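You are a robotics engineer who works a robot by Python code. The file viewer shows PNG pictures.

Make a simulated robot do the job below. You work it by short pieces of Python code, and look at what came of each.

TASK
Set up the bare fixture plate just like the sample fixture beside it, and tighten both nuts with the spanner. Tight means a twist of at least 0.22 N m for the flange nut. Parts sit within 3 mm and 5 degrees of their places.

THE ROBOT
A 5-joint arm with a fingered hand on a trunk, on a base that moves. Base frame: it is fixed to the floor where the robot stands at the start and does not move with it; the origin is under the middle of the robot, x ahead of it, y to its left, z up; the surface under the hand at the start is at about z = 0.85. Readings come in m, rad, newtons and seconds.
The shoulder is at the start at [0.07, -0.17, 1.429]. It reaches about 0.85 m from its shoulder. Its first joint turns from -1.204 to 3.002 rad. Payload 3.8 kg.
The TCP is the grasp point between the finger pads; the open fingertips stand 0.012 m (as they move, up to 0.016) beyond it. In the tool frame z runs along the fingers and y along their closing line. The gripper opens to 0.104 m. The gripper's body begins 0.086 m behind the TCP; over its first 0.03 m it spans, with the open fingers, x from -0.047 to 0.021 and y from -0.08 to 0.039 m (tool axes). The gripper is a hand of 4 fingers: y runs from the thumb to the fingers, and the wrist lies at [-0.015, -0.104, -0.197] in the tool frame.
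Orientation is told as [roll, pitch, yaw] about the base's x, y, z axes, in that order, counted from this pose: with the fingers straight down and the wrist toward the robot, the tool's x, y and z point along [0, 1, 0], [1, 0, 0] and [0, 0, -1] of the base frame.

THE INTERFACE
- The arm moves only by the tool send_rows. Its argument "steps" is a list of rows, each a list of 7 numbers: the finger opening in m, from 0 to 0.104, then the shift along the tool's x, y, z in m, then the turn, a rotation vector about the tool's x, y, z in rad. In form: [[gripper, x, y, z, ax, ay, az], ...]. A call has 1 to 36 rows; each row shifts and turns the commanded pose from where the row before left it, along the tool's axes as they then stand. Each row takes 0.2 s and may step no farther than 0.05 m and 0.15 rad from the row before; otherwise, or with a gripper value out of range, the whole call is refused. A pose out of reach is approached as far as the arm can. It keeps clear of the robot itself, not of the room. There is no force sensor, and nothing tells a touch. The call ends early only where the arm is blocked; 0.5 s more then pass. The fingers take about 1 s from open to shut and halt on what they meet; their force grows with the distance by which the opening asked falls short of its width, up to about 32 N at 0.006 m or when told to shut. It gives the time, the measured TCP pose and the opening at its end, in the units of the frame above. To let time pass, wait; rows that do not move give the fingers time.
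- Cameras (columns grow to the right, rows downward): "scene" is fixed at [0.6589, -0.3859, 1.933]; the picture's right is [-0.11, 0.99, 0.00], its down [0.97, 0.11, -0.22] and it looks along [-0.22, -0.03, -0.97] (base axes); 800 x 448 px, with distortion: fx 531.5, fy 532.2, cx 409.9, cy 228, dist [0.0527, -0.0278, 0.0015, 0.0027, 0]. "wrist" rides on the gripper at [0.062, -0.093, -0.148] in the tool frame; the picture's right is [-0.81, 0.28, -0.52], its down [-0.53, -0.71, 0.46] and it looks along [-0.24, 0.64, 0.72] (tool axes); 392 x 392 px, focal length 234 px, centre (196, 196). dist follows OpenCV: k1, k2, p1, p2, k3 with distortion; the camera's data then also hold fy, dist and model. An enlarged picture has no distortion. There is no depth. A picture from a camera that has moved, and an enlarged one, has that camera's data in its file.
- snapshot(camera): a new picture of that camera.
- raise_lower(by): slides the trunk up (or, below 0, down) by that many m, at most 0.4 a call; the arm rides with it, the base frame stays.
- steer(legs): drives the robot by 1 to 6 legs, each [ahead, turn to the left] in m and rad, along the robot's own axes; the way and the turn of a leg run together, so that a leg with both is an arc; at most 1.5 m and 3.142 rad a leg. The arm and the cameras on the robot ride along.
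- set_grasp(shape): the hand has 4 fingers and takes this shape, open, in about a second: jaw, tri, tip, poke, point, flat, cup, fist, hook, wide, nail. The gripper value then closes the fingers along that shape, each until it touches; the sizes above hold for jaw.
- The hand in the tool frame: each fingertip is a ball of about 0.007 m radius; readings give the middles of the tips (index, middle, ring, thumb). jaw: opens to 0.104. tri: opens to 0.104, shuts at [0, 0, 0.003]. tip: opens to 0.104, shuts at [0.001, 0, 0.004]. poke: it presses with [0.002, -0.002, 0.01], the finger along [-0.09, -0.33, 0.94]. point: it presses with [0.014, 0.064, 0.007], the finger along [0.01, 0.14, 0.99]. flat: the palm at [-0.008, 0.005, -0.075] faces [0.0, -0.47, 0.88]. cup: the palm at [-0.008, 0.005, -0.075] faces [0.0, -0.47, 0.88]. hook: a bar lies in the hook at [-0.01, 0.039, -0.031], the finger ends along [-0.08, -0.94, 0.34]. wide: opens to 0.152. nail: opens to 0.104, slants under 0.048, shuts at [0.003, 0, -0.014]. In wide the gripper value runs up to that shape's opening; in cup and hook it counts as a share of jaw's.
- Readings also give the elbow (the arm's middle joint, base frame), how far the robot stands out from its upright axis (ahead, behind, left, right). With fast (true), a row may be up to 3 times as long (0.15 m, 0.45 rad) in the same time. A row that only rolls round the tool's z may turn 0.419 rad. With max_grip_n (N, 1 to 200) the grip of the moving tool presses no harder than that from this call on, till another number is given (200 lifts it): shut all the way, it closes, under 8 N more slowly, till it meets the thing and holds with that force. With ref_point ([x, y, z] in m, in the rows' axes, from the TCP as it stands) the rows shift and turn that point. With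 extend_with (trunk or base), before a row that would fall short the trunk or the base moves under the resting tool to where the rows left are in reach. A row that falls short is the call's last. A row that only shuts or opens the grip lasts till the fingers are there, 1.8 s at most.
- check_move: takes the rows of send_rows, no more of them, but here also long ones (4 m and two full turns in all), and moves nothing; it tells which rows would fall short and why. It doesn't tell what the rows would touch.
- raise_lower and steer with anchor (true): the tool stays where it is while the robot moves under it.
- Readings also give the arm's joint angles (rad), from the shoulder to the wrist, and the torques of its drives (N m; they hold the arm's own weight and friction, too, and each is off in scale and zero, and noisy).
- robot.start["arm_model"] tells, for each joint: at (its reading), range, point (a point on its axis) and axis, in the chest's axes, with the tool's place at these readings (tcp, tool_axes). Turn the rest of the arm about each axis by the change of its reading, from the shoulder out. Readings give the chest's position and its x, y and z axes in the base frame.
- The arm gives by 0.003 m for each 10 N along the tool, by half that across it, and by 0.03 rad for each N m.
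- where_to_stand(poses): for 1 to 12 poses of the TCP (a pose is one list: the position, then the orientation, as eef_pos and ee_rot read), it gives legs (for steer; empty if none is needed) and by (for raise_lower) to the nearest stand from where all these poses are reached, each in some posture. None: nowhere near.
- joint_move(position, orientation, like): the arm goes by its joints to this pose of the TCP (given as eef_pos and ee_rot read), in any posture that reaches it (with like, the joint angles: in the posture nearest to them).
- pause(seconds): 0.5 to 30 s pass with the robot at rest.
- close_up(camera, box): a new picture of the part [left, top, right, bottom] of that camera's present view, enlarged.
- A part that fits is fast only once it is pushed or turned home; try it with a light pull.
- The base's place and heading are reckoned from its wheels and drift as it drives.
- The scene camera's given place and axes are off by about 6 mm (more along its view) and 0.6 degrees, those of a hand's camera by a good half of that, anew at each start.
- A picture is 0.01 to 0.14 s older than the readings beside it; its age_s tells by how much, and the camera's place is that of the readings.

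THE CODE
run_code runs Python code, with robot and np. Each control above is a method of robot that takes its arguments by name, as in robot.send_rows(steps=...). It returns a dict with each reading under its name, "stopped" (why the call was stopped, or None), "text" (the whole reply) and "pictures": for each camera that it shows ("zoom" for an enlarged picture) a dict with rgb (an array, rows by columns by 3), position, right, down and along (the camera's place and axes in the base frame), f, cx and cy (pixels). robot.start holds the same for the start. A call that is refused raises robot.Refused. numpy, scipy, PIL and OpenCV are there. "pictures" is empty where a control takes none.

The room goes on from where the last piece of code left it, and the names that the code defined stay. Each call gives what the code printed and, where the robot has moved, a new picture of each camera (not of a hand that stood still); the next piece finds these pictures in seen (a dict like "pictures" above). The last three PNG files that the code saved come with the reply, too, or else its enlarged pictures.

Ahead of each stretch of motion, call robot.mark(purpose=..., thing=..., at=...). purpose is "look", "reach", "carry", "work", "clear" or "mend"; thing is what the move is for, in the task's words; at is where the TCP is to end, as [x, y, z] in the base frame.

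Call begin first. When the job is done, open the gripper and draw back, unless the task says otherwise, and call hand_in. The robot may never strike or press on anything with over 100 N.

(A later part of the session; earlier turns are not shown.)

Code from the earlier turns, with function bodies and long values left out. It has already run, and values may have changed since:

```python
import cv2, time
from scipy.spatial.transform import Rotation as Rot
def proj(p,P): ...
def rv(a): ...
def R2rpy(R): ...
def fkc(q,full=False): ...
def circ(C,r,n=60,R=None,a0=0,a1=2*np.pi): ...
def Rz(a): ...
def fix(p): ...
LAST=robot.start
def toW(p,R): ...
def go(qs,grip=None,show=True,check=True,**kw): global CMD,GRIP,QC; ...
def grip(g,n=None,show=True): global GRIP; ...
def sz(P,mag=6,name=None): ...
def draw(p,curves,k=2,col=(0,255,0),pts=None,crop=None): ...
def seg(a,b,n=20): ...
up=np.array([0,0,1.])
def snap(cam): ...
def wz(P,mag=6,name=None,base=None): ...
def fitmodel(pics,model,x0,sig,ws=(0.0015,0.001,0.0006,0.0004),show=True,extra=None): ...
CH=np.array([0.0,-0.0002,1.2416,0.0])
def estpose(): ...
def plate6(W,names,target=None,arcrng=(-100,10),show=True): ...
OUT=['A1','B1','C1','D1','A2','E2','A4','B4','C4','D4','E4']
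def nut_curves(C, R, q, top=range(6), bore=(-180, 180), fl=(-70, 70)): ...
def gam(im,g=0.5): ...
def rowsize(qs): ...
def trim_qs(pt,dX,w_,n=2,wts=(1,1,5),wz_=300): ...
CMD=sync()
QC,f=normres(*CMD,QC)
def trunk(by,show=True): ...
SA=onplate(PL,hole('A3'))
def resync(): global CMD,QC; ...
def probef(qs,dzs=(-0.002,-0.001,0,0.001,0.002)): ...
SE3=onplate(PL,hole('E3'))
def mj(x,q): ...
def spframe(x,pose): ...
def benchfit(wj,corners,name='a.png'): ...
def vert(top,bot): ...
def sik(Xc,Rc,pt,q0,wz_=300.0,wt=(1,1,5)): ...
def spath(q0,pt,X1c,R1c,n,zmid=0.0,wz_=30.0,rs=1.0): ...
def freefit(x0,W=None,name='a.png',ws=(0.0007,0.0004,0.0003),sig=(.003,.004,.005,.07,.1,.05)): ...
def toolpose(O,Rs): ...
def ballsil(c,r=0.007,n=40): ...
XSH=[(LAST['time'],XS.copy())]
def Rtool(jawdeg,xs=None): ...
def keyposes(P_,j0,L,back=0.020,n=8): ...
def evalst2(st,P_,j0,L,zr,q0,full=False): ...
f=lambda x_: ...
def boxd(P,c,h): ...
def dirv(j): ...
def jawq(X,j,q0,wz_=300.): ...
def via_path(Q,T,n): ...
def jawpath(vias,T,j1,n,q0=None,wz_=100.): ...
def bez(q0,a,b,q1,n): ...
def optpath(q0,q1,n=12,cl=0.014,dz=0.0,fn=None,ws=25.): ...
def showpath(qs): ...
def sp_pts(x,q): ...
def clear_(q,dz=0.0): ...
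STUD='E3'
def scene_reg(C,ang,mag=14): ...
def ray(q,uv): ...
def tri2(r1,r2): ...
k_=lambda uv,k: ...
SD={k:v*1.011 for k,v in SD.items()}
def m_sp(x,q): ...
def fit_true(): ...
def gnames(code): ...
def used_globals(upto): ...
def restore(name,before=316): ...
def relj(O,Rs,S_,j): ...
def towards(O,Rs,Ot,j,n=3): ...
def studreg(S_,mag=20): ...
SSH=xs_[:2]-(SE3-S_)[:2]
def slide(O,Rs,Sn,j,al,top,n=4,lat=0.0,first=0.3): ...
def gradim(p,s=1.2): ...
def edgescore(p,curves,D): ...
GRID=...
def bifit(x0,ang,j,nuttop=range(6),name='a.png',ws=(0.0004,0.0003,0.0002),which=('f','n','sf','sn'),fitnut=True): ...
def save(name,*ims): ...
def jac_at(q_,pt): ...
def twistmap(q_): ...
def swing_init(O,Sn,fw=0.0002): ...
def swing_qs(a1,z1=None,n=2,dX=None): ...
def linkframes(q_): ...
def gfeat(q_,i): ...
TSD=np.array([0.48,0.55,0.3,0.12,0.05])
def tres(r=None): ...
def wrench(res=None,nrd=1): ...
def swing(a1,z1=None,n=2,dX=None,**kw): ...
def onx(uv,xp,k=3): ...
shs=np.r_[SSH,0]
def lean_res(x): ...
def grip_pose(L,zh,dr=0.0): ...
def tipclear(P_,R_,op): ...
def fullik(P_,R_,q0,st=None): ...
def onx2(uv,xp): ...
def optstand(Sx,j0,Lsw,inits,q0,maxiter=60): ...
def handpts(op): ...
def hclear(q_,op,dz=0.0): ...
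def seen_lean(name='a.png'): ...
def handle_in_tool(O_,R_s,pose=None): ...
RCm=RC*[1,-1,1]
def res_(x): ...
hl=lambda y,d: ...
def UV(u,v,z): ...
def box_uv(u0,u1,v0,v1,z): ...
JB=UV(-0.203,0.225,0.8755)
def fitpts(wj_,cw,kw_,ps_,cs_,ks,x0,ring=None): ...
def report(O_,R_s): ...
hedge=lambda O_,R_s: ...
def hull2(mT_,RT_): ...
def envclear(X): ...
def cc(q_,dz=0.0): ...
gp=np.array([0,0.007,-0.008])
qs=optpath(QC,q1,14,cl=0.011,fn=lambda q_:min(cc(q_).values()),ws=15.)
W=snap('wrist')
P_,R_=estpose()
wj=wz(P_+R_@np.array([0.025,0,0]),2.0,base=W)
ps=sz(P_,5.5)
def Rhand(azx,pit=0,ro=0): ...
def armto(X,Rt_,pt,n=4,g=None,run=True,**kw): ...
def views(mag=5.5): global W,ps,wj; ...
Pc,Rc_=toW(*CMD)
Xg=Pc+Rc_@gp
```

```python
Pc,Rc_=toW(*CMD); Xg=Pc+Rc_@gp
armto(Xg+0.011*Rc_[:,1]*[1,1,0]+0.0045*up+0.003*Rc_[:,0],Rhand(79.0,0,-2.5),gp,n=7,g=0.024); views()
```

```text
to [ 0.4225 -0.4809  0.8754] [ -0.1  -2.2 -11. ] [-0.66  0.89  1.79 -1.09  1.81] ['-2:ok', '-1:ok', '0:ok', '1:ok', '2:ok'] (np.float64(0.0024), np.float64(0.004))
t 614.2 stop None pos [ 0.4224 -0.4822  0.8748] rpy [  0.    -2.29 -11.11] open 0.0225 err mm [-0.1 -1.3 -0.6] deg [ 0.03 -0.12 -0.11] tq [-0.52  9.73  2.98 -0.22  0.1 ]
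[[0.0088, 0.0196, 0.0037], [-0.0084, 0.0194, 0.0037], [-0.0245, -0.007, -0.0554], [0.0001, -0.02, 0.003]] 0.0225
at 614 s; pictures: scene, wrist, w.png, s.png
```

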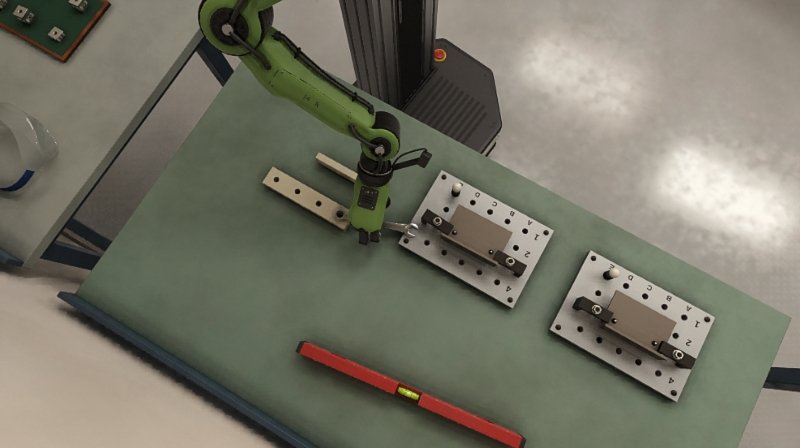

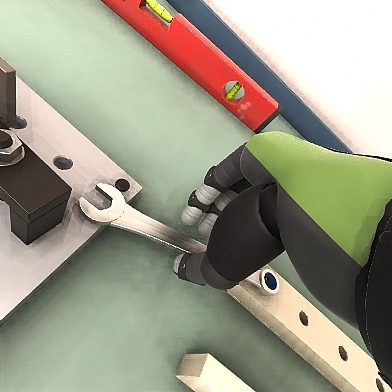

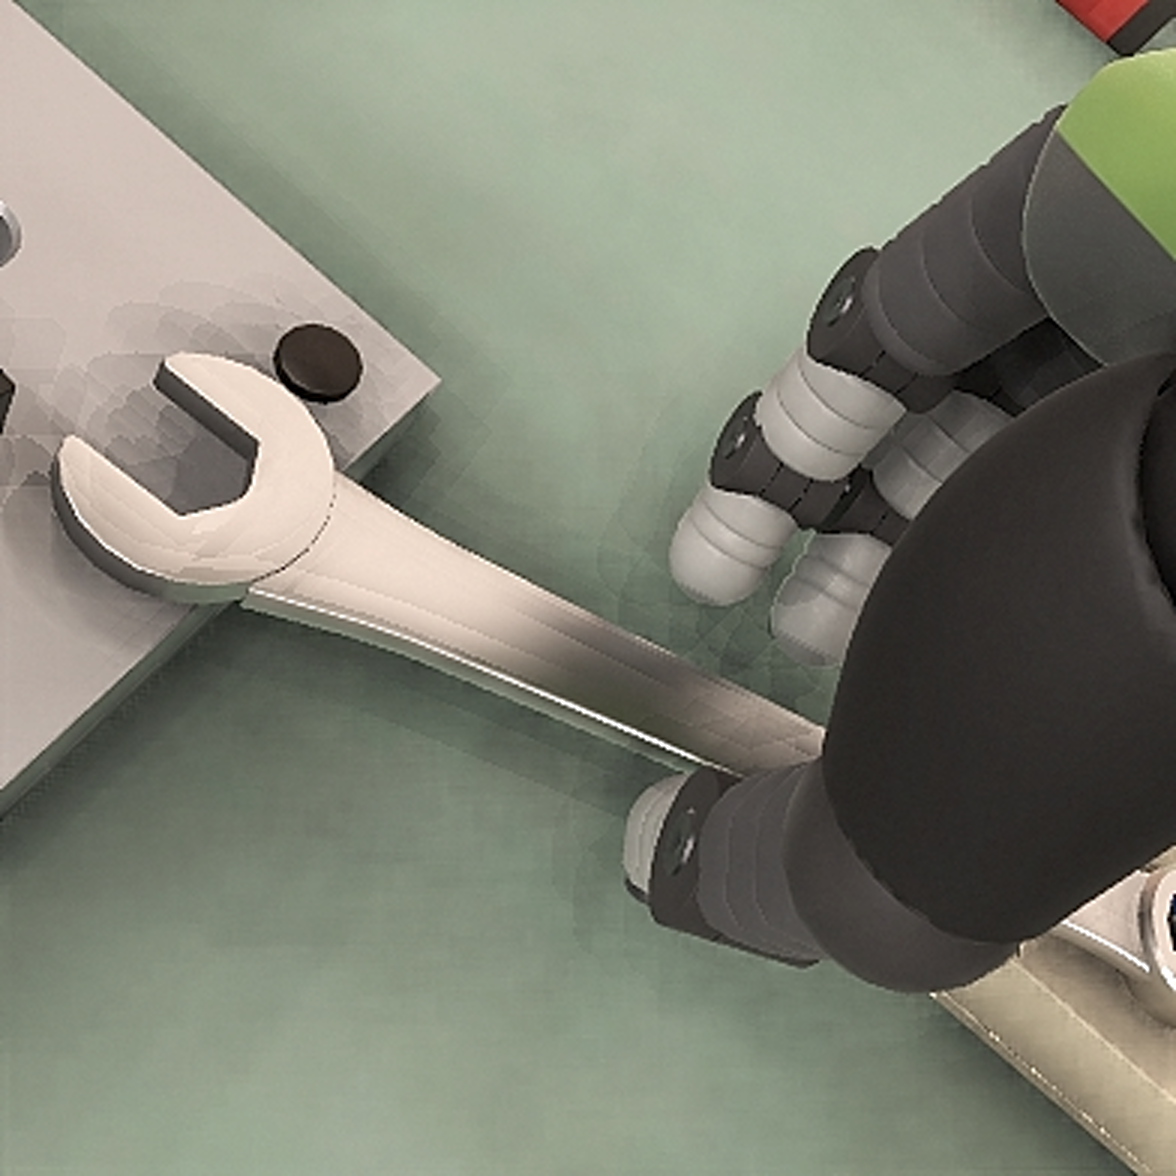

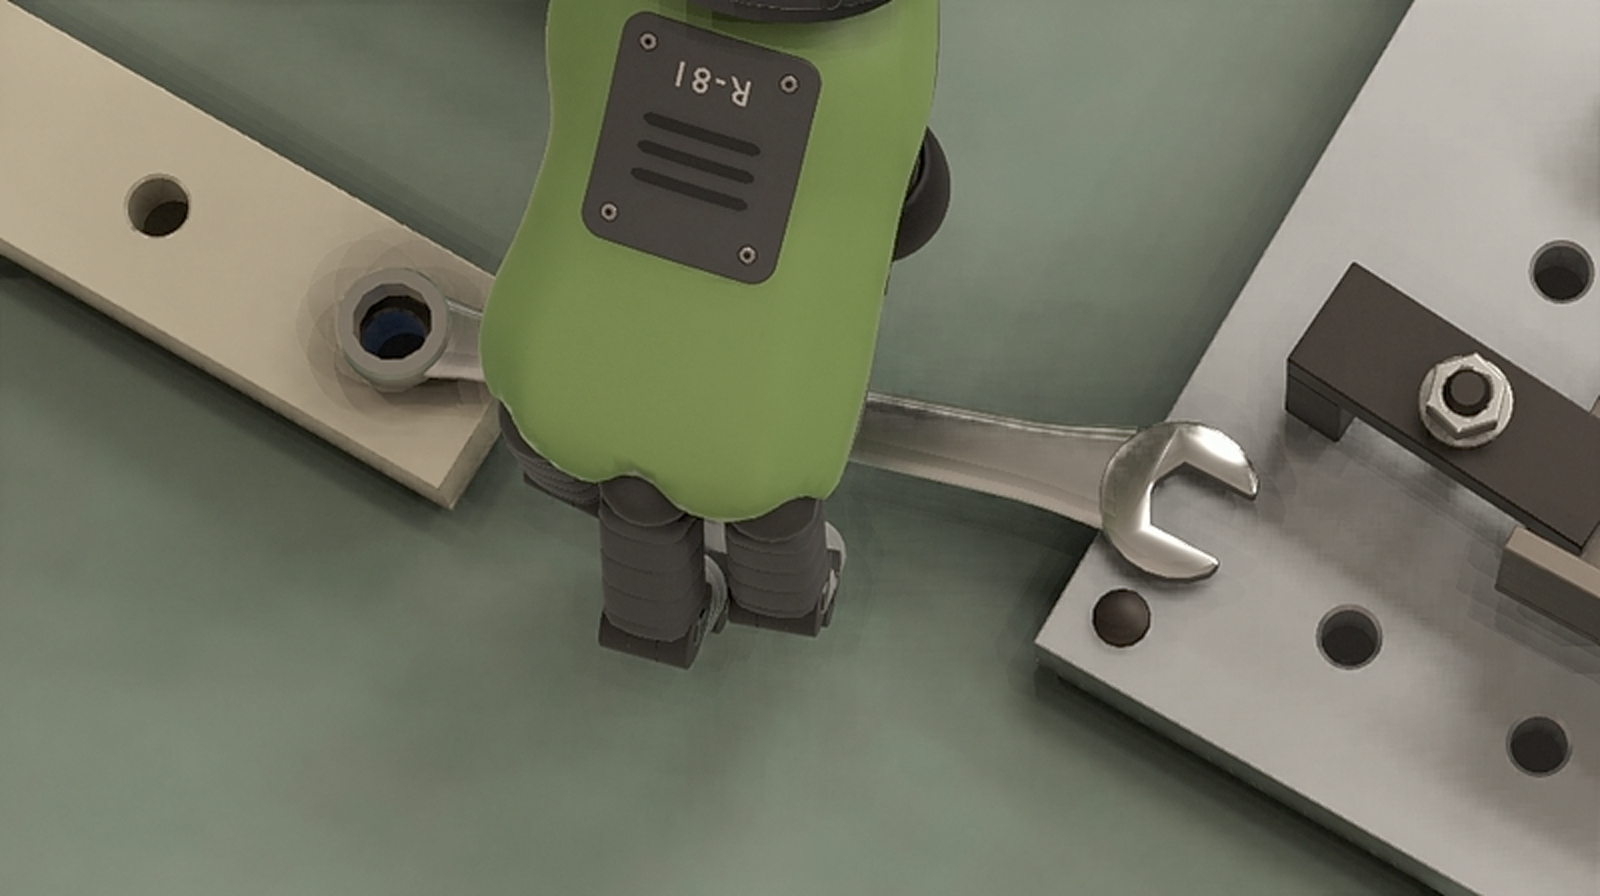

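```python
RC=RCm.copy(); RS0=np.array([[0.9659,0.2588,0],[0.2588,-0.9659,0],[0,0,-1.]]); u_,_,vt_=np.linalg.svd(RS0); RS0=u_@vt_
def jawedges(O_,R_s,cam,bottom=True):
    """top edges of the four walls of the gap, and the bottom edges of those that face the camera"""
    s=SD; g=s['g']/2; T=lambda a,b,n:O_+seg(np.array(a,float),np.array(b,float),n)[1:-1]@R_s.T; v=R_s.T@(cam-O_); v/=np.linalg.norm(v); out=[]
    for a,b,n,nr in (([-s['a'],-g,0],[s['b'],-g,0],16,[0,1,0]),([-s['a'],g,0],[s['b'],g,0],16,[0,-1,0]),([-s['a'],-g,0],[-s['c'],-s['d'],0],9,[.87,.5,0]),([-s['a'],g,0],[-s['c'],s['d'],0],9,[.87,-.5,0])):
        out.append(T(a,b,n))
        if bottom and n==16 and v@nr>0.12: out.append(T(np.array(a)+[0.008,0,-0.0049],np.array(b)+[0,0,-0.0049],9))
    return out
def bifit(x0,ang,j,nuttop=range(6),name='a.png',ws=(0.0004,0.0003,0.0002),rng_=1.0,ringS=True):
    W_=snap('wrist'); F_,Rp_=plate6(W_,OUT,show=False); Sx=F_(STUD); pose=estpose(); O_,R_=spframe(x0,pose); St={'E3':SE3,'A3':SA}[STUD]
    pn=wz(Sx+0.046*up,10,base=W_); pn=dict(pn,rgb=gam(pn['rgb'],0.6))
    mn=lambda x,q:nut_curves(Sx+x[:3],Rz(x[3]),q,nuttop,bore=(-100,100),fl=None)
    Gn=np.array([(a,b,0) for a in np.arange(-0.0025,0.00251,0.0002) for b in np.arange(-0.0025,0.00251,0.0002)])
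    d0=Gn[(edgescore(pn,mn(np.array([0,0,0.0478,np.radians(ang)]),fix(pn)),Gn)-((Gn/0.002)**2).sum(1)*2).argmax()]
    xn_=fitmodel([pn],mn,[*d0[:2],0.0478,np.radians(ang)],[.001,.001,.00001,.06],ws=(0.0005,0.0004,0.0003),show=False); C_=Sx+xn_[:3]
    sh0=St+0.0478*up+np.r_[SSH,0]-C_
    p_n=sz(St+0.048*up,22); p_n=dict(p_n,rgb=gam(p_n['rgb'],0.9))
    ms=lambda x,q:nut_curves(C_+np.r_[x[:2],sh0[2]],Rz(x[2]),q,nuttop,bore=(-80,80),fl=None)
    xs2=fitmodel([p_n],ms,[*sh0[:2],xn_[3]],[.0001,.0001,.03],ws=(0.0005,0.0003),show=False); sh=np.r_[xs2[:2],sh0[2]]
    p_s=sz(O_+sh+0.003*R_[:,0],22); p_s=dict(p_s,rgb=gam(p_s['rgb'],0.9)); p_r=sz(O_+R_@RC+sh,22); p_r=dict(p_r,rgb=gam(p_r['rgb'],0.8))
    wj_=wz(O_,5,base=W_); wr_=wz(O_+R_@RC,7,base=W_); wj_,wr_=[dict(a,rgb=gam(a['rgb'],0.9)) for a in (wj_,wr_)]
    cw_,cs2=fix(wj_)['position'],fix(p_s)['position']-sh; G1=GRID*rng_; D=G1@R_.T
    sc=edgescore(wj_,jawedges(O_,R_,cw_),D)+edgescore(p_s,[c+sh for c in jawedges(O_,R_,cs2)],D); d1=D[(sc-((GRID/[.004,.002,.0015])**2).sum(1)*1.5).argmax()]
    G2=np.array([(d1@R_[:,0],b*rng_,c*rng_) for b in np.arange(-0.005,0.00501,0.00025) for c in np.arange(-0.005,0.00501,0.00025)]); D2=G2@R_.T; rg_=circ(O_+R_@RC,0.00734,30,R_)
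    d2=D2[(edgescore(wr_,[rg_],D2)+(edgescore(p_r,[rg_+sh],D2) if ringS else 0)-((G2[:,1:]/0.004/rng_)**2).sum(1)*0.5).argmax()]
    w_=np.cross(R_@RC,d2-d1)/(RC@RC); x1=toolpose(O_+d1,rv(w_)@R_); O1,R1=spframe(x1,pose)
    kinds={id(p_s['rgb']):'sj',id(p_r['rgb']):'sr',id(wj_['rgb']):'wj',id(wr_['rgb']):'wr'}
    def mm(x,q):
        Oo,Ro=spframe(x,pose); k=kinds[id(q['rgb'])]; d=sh if k[0]=='s' else 0
        if k[1]=='r': return [circ(Oo+Ro@RC,0.00734,30,Ro)+d]
        cam=(cs2 if k[0]=='s' else cw_); return [c+d for c in jawedges(Oo,Ro,Oo+Ro@(R1.T@(cam-O1)))]
    x_=fitmodel([wj_,wr_,p_s]+([p_r] if ringS else []),mm,x1,(.001,.001,.001,.03,.01,.01),ws=ws,show=False); O_,R_=spframe(x_,pose)
    print('nut side',(xn_[:2]*1e3).round(2),'angle wrist %.1f scene %.1f'%(np.degrees(xn_[3])%60,np.degrees(xs2[2])%60),'| in tool',(x_[:3]*1e3).round(1),np.degrees(x_[3:]).round(1))
    Sn=C_-0.0478*up; relj(O_,R_,Sn,j); handle_in_tool(O_,R_)
    save(name,draw(wj_,mm(x_,fix(wj_))+mn(xn_,fix(wj_))),draw(p_s,mm(x_,fix(p_s))+ms(xs2,fix(p_s)),crop=(196,20,604,412)),np.vstack([draw(wr_,mm(x_,fix(wr_)),k=1),draw(p_r,mm(x_,fix(p_r)),k=1,crop=(204,28,596,420))]))
    return x_,O_,R_,Sn,np.degrees(xn_[3])
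dW=np.zeros(3); F_,Rp=plate6(W,OUT); dW=F_('E3')-SE3
O2,R2=fitpts(wj,[(163,362),(258,443),(182,516),(70,436)],3,ps,[(1216,560),(1150,525),(1184,463),(1256,494)],2,np.r_[JB,Rot.from_euler('Z',65,degrees=True).as_rotvec()],ring=lambda O_,R_s:(proj(fix(ps),O_+R_s@RCm+shs)-k_((392,323),2))/1)
XS=toolpose(O2+dW,R2); NUTE=52.8
xb,O,Rs,Sn,an=bifit(XS,NUTE,64); print('ring top above plate',((O+Rs@RC)[2]-Sn[2])*1e3)
```

```text
plate6 mm/mrad [ 0.54  1.51 -0.57 -0.04  0.06  0.11] ['D4', 'E4'] rms 0.18
[-0.2  0.5  1.2 -0.3 -0.8  0.6  1.1 -0.3  1.4  0.4  0.4  0.2  1.  -1.3 -1.1  0.8  0.   0.1]
nut side [0.03 0.03] angle wrist 53.0 scene 52.5 | in tool [ 73.4 -11.6   0.2] [ 3.5 -0.8 -4.8]
jaw rel (along,left,top) mm [-35.45 -35.8    5.37] dir 68.7 tilt [-1.1  1. ]
handle (y,z) at index [-6.4  2. ] thumb [-5.6  1.9] middle [-4.8  1.8] jaw x 73.3 roll 3.4
ring top above plate 9.30955060311367
at 614 s; pictures: a.png
```

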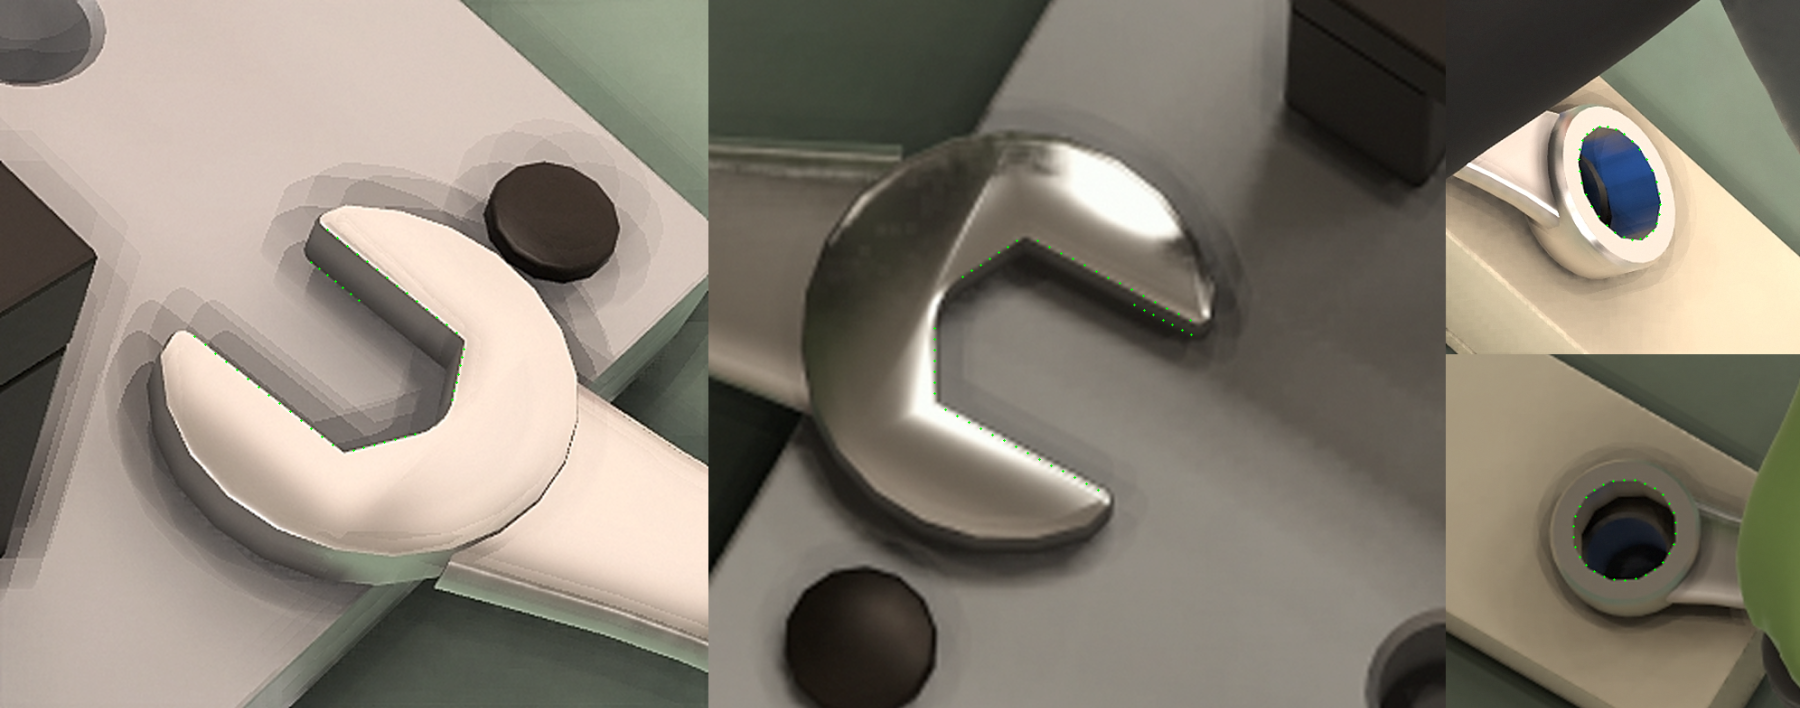

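```python
def regrip_trim(O_,R_s,L=0.071,yh=-0.0008,zh=0.0034,ro=2.5,g=None,n=3):
    h2=R_s@np.r_[-RC[:2],0]/np.linalg.norm(RC[:2]); nz=R_s[:,2]; Rt_=np.c_[h2,np.cross(-nz,h2),-nz]@rv([-np.radians(ro),0,0]); mid=O_-0.0026*nz-L*h2
    P_,R_=estpose(); pt=np.array([0,yh,zh]); qs_=trim_qs(pt,mid-(P_+R_@pt),Rot.from_matrix(Rt_@R_.T).as_rotvec(),n); pf=probef(qs_); print(pf); assert pf[2].endswith('ok')
    go(qs_,g); resync()
Ow,Rw_=O.copy(),Rs.copy()
regrip_trim(O,Rs,g=0.019)
xb,O,Rs,Sn,an=bifit(toolpose(Ow,Rw_),NUTE,64); print(LAST['fingertips'])
```

```text
trim: left over deg [-0.43  0.07 -0.  ] mm [-0.  0. -0.]
['-2:ok', '-1:ok', '0:ok', '1:ok', '2:ok']
t 615.3 stop None pos [ 0.4187 -0.4765  0.8779] rpy [-0.97 -1.55 -6.19] open 0.0172 err mm [0.8 0.8 1.3] deg [-0.18  0.07  0.  ] tq [-0.57  8.84  2.69 -0.1   0.08]
nut side [0.23 0.09] angle wrist 52.9 scene 52.5 | in tool [71.7  2.2 -0.5] [ 3.1  0.7 -0.4]
jaw rel (along,left,top) mm [-34.11 -37.69   6.77] dir 69.2 tilt [-0.6  1.4]
handle (y,z) at index [2.5 2.8] thumb [2.6 2.9] middle [2.6 3. ] jaw x 71.8 roll 3.1
[[0.009, 0.0158, 0.0043], [-0.0096, 0.0173, 0.004], [-0.0251, -0.0075, -0.0559], [0.0, -0.0174, 0.0028]]
at 615 s; pictures: scene, wrist, a.png
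```

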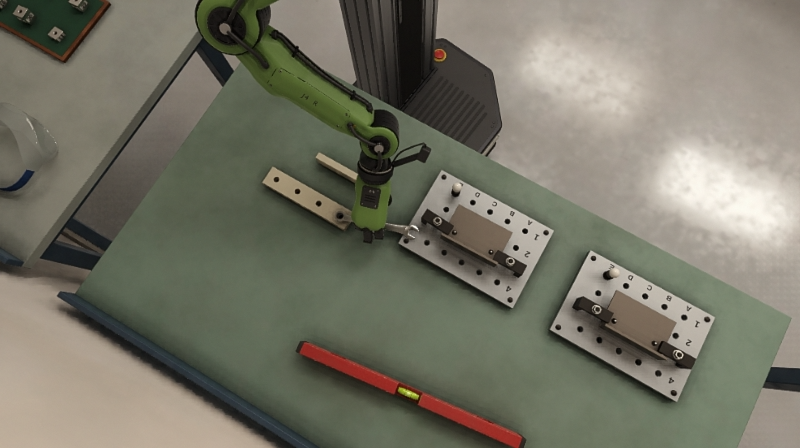

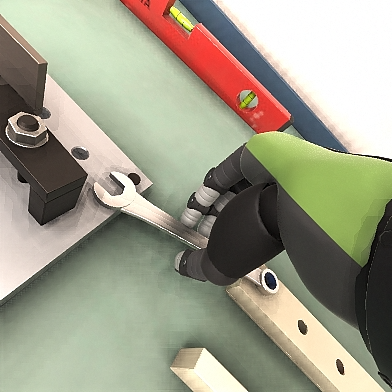

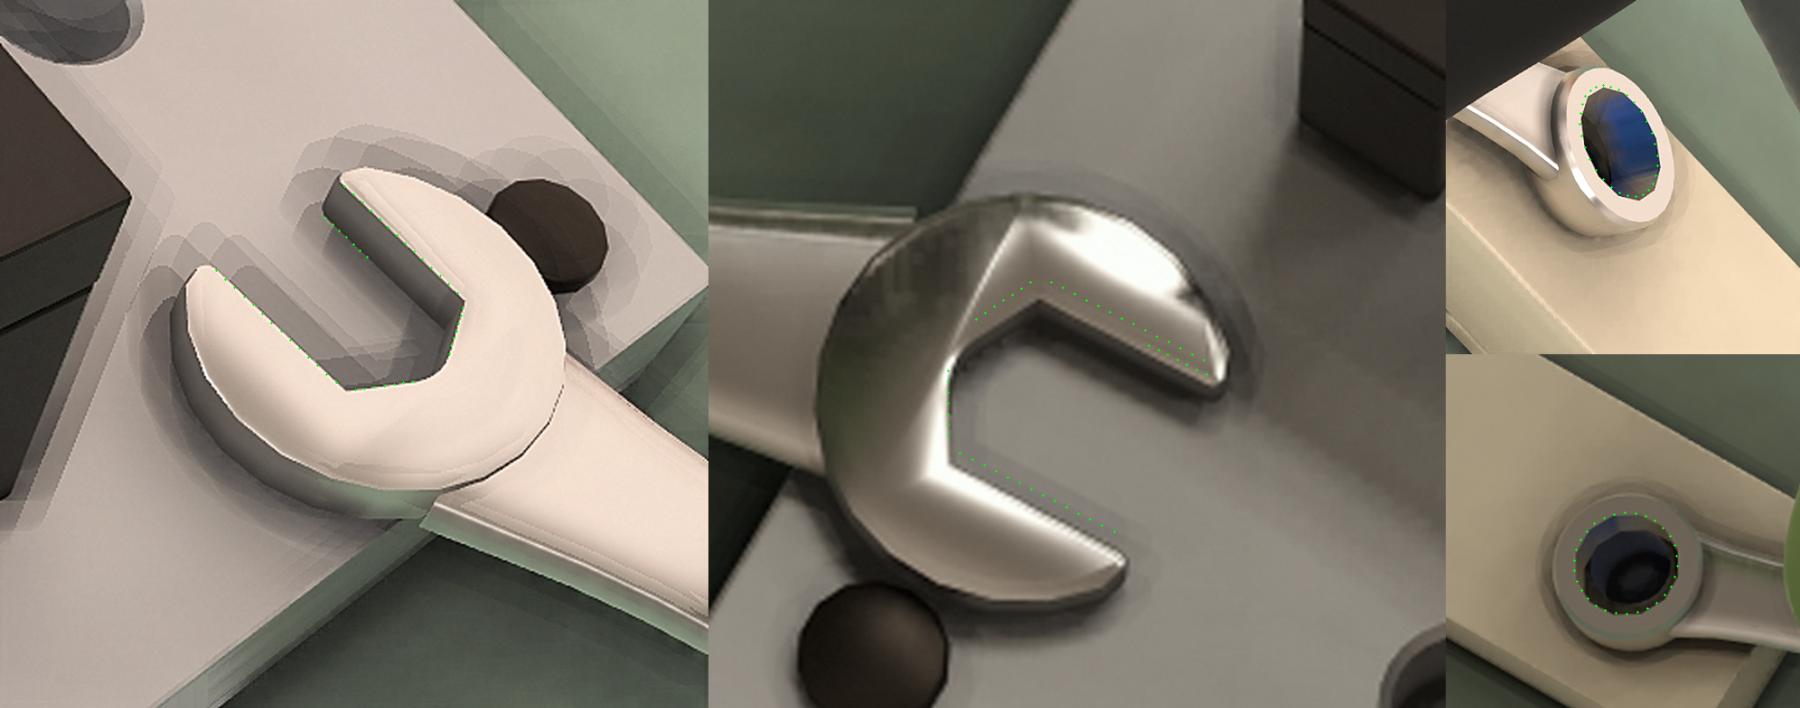

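```python
cam=fix(snap('wrist'))['position']; v_=(O-cam)/abs((O-cam)[2]); x0=toolpose(O+v_*0.0014,Rs)
xb,O,Rs,Sn,an=bifit(x0,NUTE,64,rng_=0.5); print('ring top above plate',((O+Rs@RC)[2]-Sn[2])*1e3)
```

```text
nut side [0.23 0.09] angle wrist 52.8 scene 52.5 | in tool [71.9  3.3  1.1] [ 2.7 -0.1  0.3]
jaw rel (along,left,top) mm [-33.62 -38.67   5.14] dir 68.5 tilt [-1.3  0.8]
handle (y,z) at index [2.9 3.5] thumb [2.8 3.5] middle [2.8 3.5] jaw x 71.9 roll 2.7
ring top above plate 9.797648946923587
at 615 s; pictures: a.png
```

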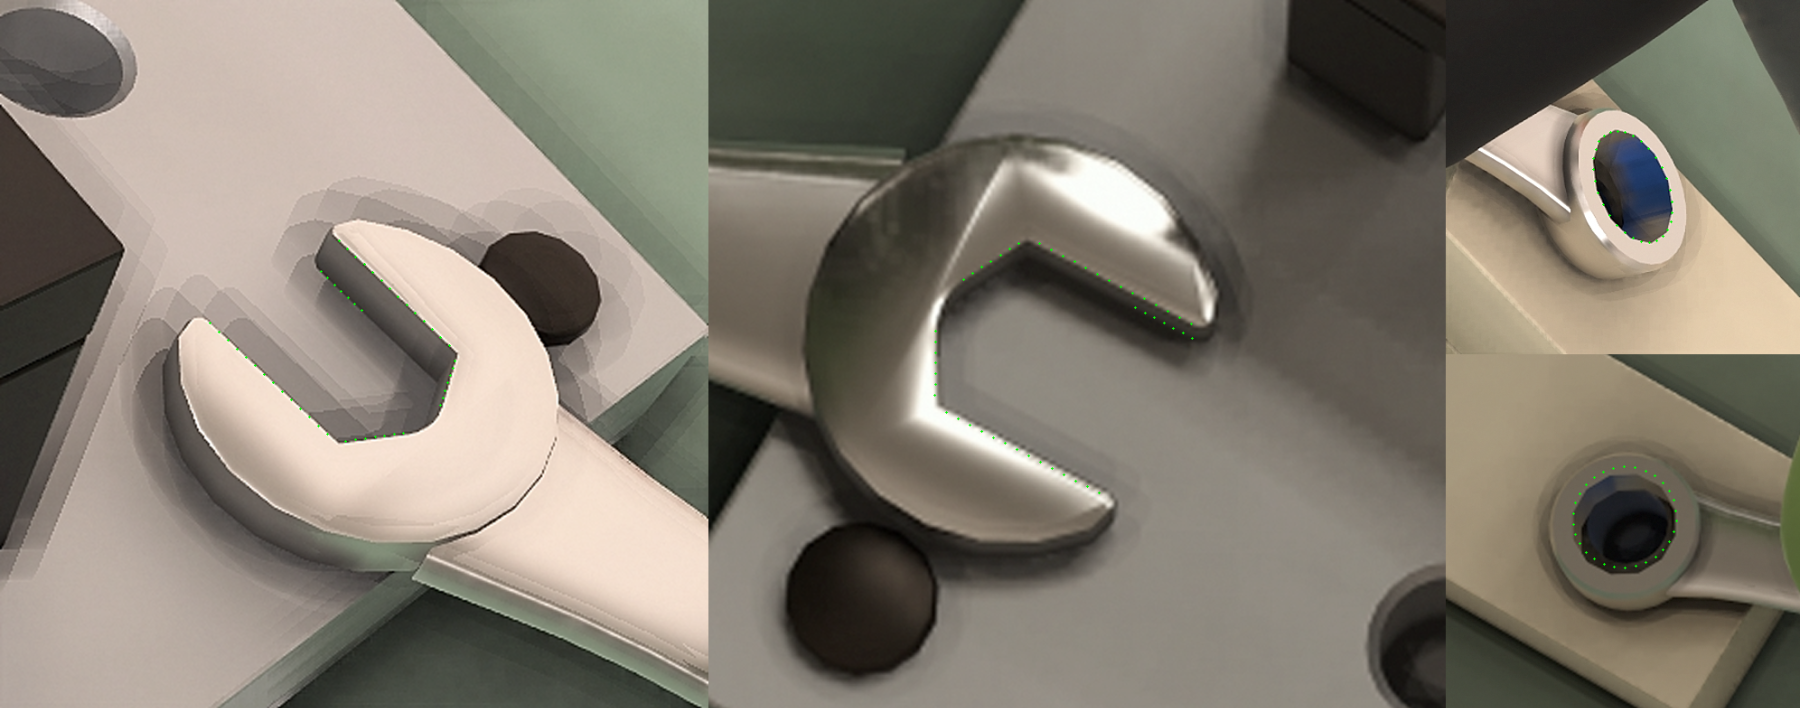

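```python
grip(0.0,7); resync()
x0=xb.copy(); x0[1]-=0.002
xb,O,Rs,Sn,an=bifit(x0,NUTE,64,rng_=1.0); print('ring top above plate',((O+Rs@RC)[2]-Sn[2])*1e3)
```

```text
t 616.4 stop None pos [ 0.4187 -0.476   0.8775] rpy [-0.97 -1.55 -6.19] open 0.0093 err mm [0.3 0.9 0.5] deg [-0.18  0.08 -0.  ] tq [-0.01  9.55  2.89 -0.08  0.07]
   tips [[0.0085, 0.0133, 0.0038], [-0.0073, 0.0128, 0.0045], [-0.0249, -0.0074, -0.0601], [0.0009, -0.0119, 0.003]]
nut side [ 0.18 -0.01] angle wrist 52.8 scene 52.5 | in tool [72.1  1.9  0.4] [3.1 0.1 0.6]
jaw rel (along,left,top) mm [-33.2  -37.22   5.22] dir 68.1 tilt [-1.3  1.3]
handle (y,z) at index [1.1 3. ] thumb [1. 3.] middle [0.9 3. ] jaw x 72.1 roll 3.1
ring top above plate 9.334580044410012
at 616 s; pictures: scene, wrist, a.png
```

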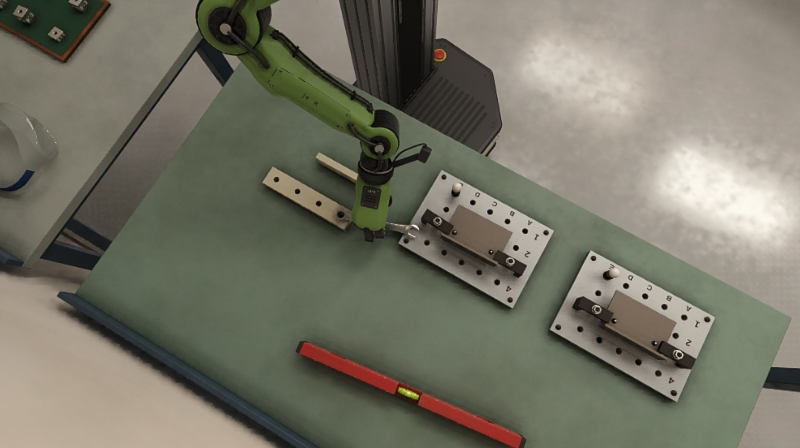

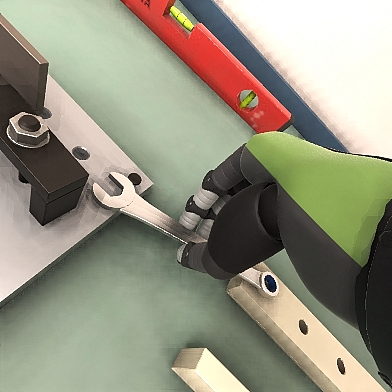

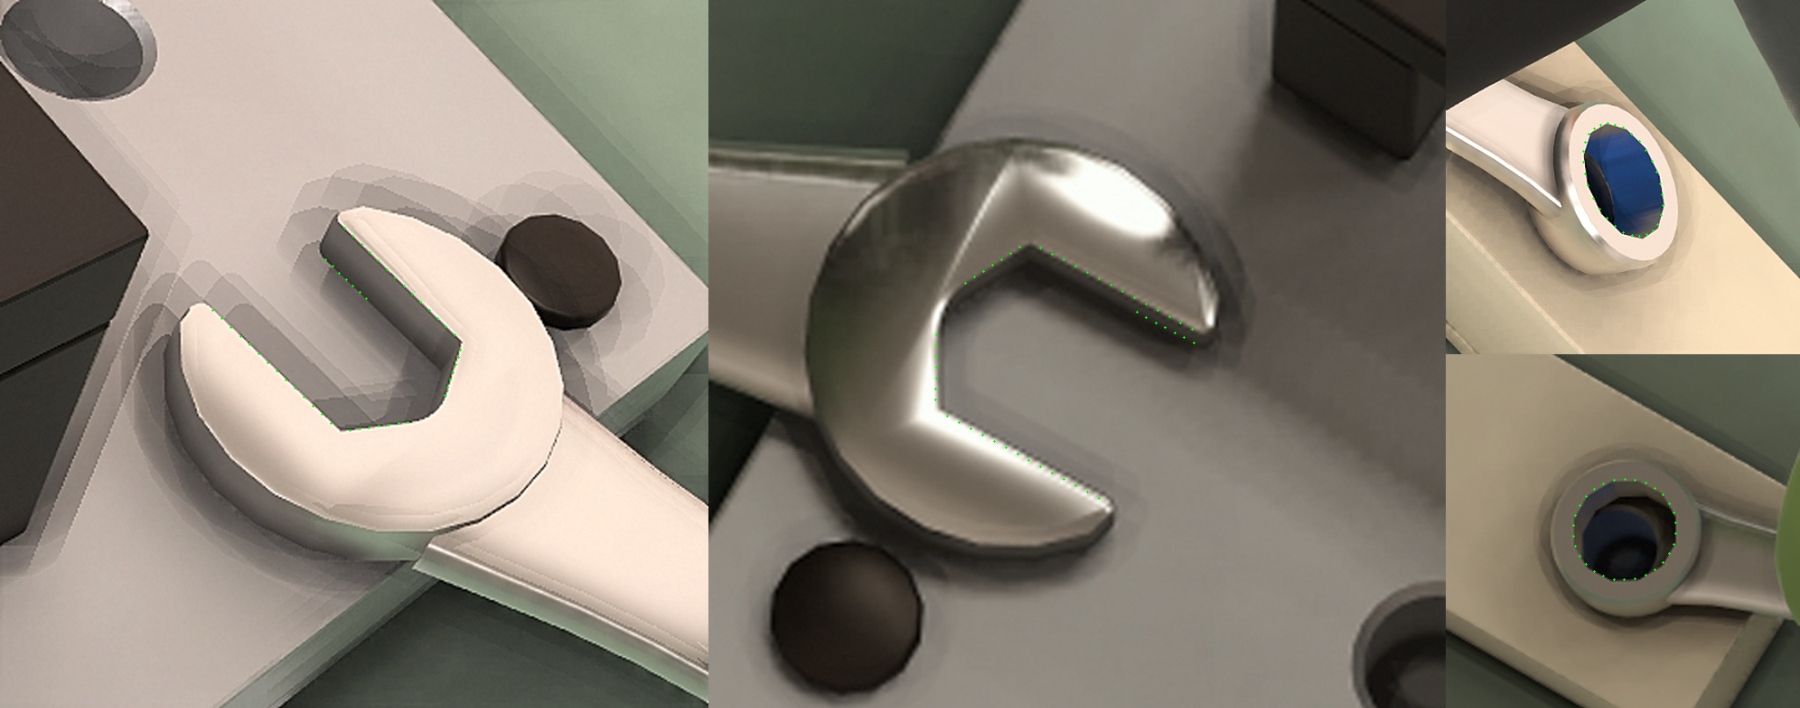

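```python
XS=xb.copy(); XSH.append((LAST['time'],XS.copy()))
grip(0.0,10); trunk(0.005); resync()
xb,O,Rs,Sn,an=bifit(XS,NUTE,64); XS=xb.copy(); XSH.append((LAST['time'],XS.copy())); print(LAST['fingertips'])
st=CH[[0,1,3]].copy()
for j0,q0_ in ((112.8,np.array([-0.85,1.26,1.8,-0.55,1.68])),(52.8,np.array([-0.5,0.75,2.0,-1.5,1.85]))):
    r_=sorted((round(evalst2(st,SE3,j0,15,zr,q0_),1),round(zr,3)) for zr in np.arange(-0.56,-0.44,0.01)); print(j0,r_[:4])
    E,Qs=evalst2(st,SE3,j0,15,r_[0][1],q0_,full=True); print(E[:7,:2].round(1).T,Qs[0].round(2),Qs[5].round(2))
```

```text
t 616.9 stop None pos [ 0.4179 -0.478   0.8765] rpy [-0.97 -1.55 -6.19] open 0.0092 err mm [-0.4 -0.7 -0.6] deg [-0.18  0.08 -0.  ] tq [-0.01  9.32  2.76 -0.1   0.1 ]
   tips [[0.0089, 0.0113, 0.0037], [-0.0099, 0.0121, 0.0041], [-0.0255, -0.0064, -0.0646], [0.0009, -0.0119, 0.003]]
t 617.5 stop None pos [ 0.4179 -0.4767  0.882 ] rpy [-0.97 -1.66 -6.19] open 0.0093 err mm [-0.5  0.6 -0.1] deg [-0.19 -0.04 -0.  ] tq [-0.42  9.67  3.27 -0.21  0.12]
nut side [ 0.14 -0.05] angle wrist 53.0 scene 52.5 | in tool [72.2  2.   1.2] [ 3.8 -0.5  0.7]
jaw rel (along,left,top) mm [-33.24 -37.16   9.71] dir 68.1 tilt [-2.   1.7]
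handle (y,z) at index [1.1 3.1] thumb [1. 3.] middle [0.9 2.9] jaw x 72.2 roll 3.8
[[0.0089, 0.0113, 0.0037], [-0.0085, 0.013, 0.0048], [-0.025, -0.0051, -0.0648], [0.0009, -0.0119, 0.003]]
112.8 [(np.float64(2.2), np.float64(-0.52)), (np.float64(2.8), np.float64(-0.53)), (np.float64(2.8), np.float64(-0.51)), (np.float64(3.4), np.float64(-0.54))]
[[-2.  -1.3 -0.6 -0.1  0.3  0.6 -0.6]
 [-0.4 -0.2 -0.  -0.  -0.  -0.  -0.1]] [-0.72  1.06  1.65 -0.36  1.32] [-0.72  1.03  1.77 -0.65  1.49]
52.8 [(np.float64(1.5), np.float64(-0.45)), (np.float64(1.7), np.float64(-0.46)), (np.float64(2.4), np.float64(-0.44)), (np.float64(2.5), np.float64(-0.47))]
[[-1.4 -1.  -0.6 -0.1  0.3  0.8 -1.4]
 [ 0.2  0.1  0.1  0.  -0.  -0.1  0.3]] [-0.56  0.86  2.16 -1.65  1.88] [-0.4   0.72  2.14 -1.89  1.92]
at 618 s; pictures: scene, wrist, a.png
```

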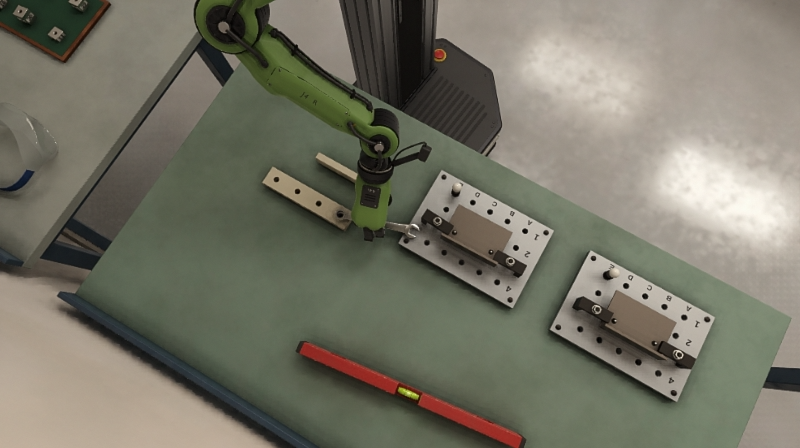

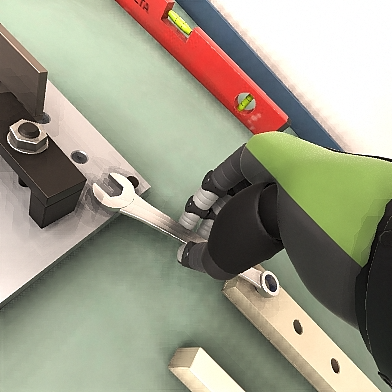

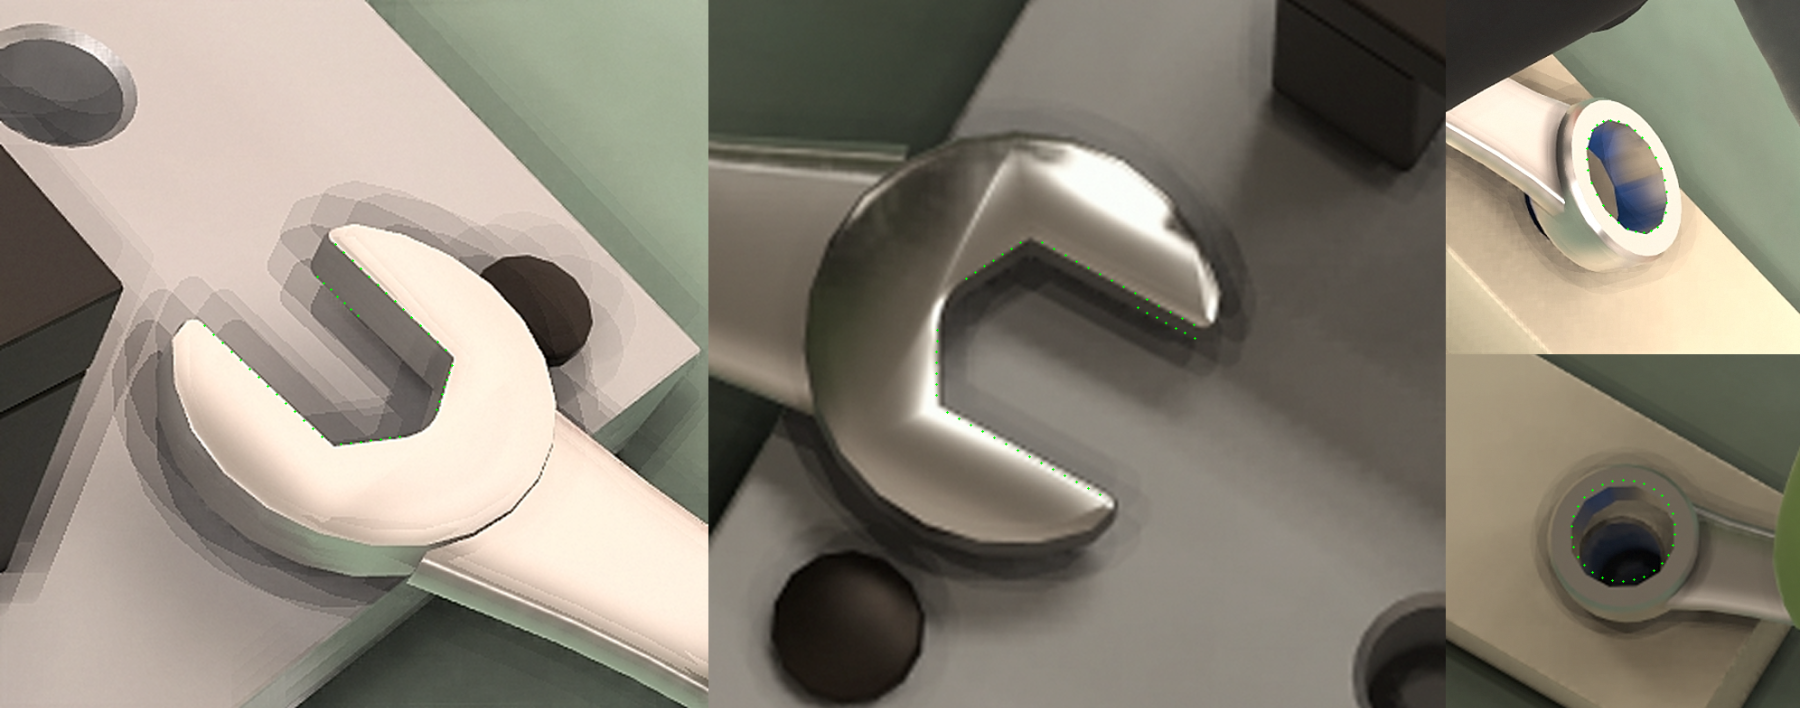

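```python
def twsd(q_):
    P_,R_=fkc(q_); Jv,Jw=jac_at(q_,np.array([0,0,0.004])); A_=np.c_[Jv@R_,Jw@R_]; pr=np.array([10,10,2,0.03,0.05,0.05])
    C_=np.linalg.inv((A_/TSD[:,None]).T@(A_/TSD[:,None])+np.diag(1/pr**2)); u=R_.T@(-up); r_=np.array([0,0,0.004])-XS[:3]; g=np.r_[np.cross(u,r_),u]; return np.sqrt(g@C_@g)
for q_ in (np.array([-0.72,1.06,1.65,-0.36,1.32]),np.array([-0.56,0.86,2.16,-1.65,1.88])): print(twistmap(q_).round(1),round(twsd(q_),3),(jac_at(q_,np.zeros(3))[1]@(-up)).round(2))
for zr in (-0.53,-0.525,-0.52,-0.515):
    E,Qs=evalst2(st,SE3,112.8,30,zr,np.array([-0.72,1.06,1.65,-0.36,1.32]),full=True); print(zr,E[:7,0].round(1))
for zr in (-0.46,-0.455,-0.45,-0.445):
    E,Qs=evalst2(st,SE3,52.8,20,zr,np.array([-0.56,0.86,2.16,-1.65,1.88]),full=True); print(zr,E[:7,0].round(1),Qs[5].round(2))
print(CH)
```

```text
[-6.7 -4.  -0.3 -0.4 -0.1] 0.099 [-0.   -0.66 -0.66 -0.66  0.74]
[-0.8 -4.1  3.7  1.  -0.1] 0.09 [-0.   -0.53 -0.64 -0.64  0.74]
-0.53 [-2.7 -1.2 -0.   0.9  1.6  2.1 -1.6]
-0.525 [-2.4 -0.9  0.1  0.9  1.5  1.9 -1.1]
-0.52 [-2.  -0.6  0.3  0.9  1.4  1.7 -0.6]
-0.515 [-1.5 -0.3  0.5  1.   1.3  1.6 -0. ]
-0.46 [-0.5  0.   0.6  1.1  1.7  2.2 -0.5] [-0.36  0.67  2.1  -1.93  1.94]
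-0.455 [-1.  -0.4  0.1  0.7  1.3  1.8 -1. ] [-0.36  0.68  2.11 -1.95  1.94]
-0.45 [-1.4 -0.9 -0.3  0.3  0.9  1.5 -1.4] [-0.36  0.68  2.12 -1.96  1.95]
-0.445 [-1.9 -1.3 -0.7 -0.1  0.5  1.1 -1.9] [-0.36  0.69  2.14 -1.98  1.95]
[-0.1414 -0.4375  1.4175  1.0378]
at 618 s; pictures: none, as the robot has not moved
```

```python
JE=112.8
z0=CH[2]; CH[2]=1.431
qb,eb,db=jawq(SE3-0.019*dirv(JE)+0.0497*up,JE,np.array([-0.72,1.06,1.65,-0.36,1.32])); print(qb,eb)
qs=optpath(QC,qb,12,cl=0.010,ws=15.); pf=showpath(qs); CH[2]=z0
```

```text
[-0.7979  1.1675  1.6412 -0.318   1.446 ] [ 0.3596  0.0559 -0.0031]
[ 0.4279 -0.4043  0.8932] [-0.69  0.91  1.8  -1.03  1.76] [-0. -2. -5.] {'studE': 25, 'clE': 11}
[ 0.4285 -0.4022  0.8932] [-0.69  0.92  1.79 -0.99  1.76] [ 0. -1. -4.] {'studE': 24, 'clE': 10}
[ 0.4299 -0.3992  0.8937] [-0.7   0.93  1.78 -0.94  1.76] [ 1. -1. -2.] {'studE': 22, 'clE': 10}
[ 0.4318 -0.3955  0.8949] [-0.71  0.95  1.76 -0.88  1.74] [ 2. -1.  0.] {'studE': 20, 'clE': 10}
[ 0.4341 -0.3915  0.8971] [-0.71  0.97  1.74 -0.81  1.73] [ 3. -2.  4.] {'wall': 28, 'studE': 18, 'clE': 11}
[ 0.4358 -0.3873  0.9002] [-0.72  0.99  1.71 -0.73  1.7 ] [ 3. -2.  8.] {'wall': 24, 'studE': 17, 'clE': 11}
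[ 0.436  -0.3836  0.9041] [-0.73  1.03  1.69 -0.64  1.66] [ 3. -3. 13.] {'wall': 20, 'studE': 15, 'clE': 10}
[ 0.4341 -0.3806  0.9082] [-0.74  1.06  1.67 -0.56  1.61] [ 3. -3. 19.] {'wall': 17, 'studE': 12, 'clE': 7}
[ 0.43   -0.3787  0.9122] [-0.76  1.09  1.66 -0.48  1.56] [ 2. -3. 25.] {'wall': 16, 'studE': 8, 'clE': 3}
[ 0.4244 -0.378   0.9156] [-0.77  1.13  1.65 -0.41  1.51] [ 2. -3. 31.] {'wall': 16, 'studE': 4, 'clE': 1}
[ 0.4188 -0.3782  0.9181] [-0.79  1.15  1.64 -0.35  1.47] [ 1. -3. 36.] {'wall': 18, 'studE': 1, 'clE': 3}
[ 0.4153 -0.3786  0.9195] [-0.8   1.17  1.64 -0.32  1.45] [ 1. -3. 38.] {'wall': 20, 'studE': -2, 'clE': 5}
['-2:ok', '-1:ok', '0:ok', '1:ok', '2:ok'] (np.float64(0.009), np.float64(0.107))
at 618 s; pictures: scene, wrist
```

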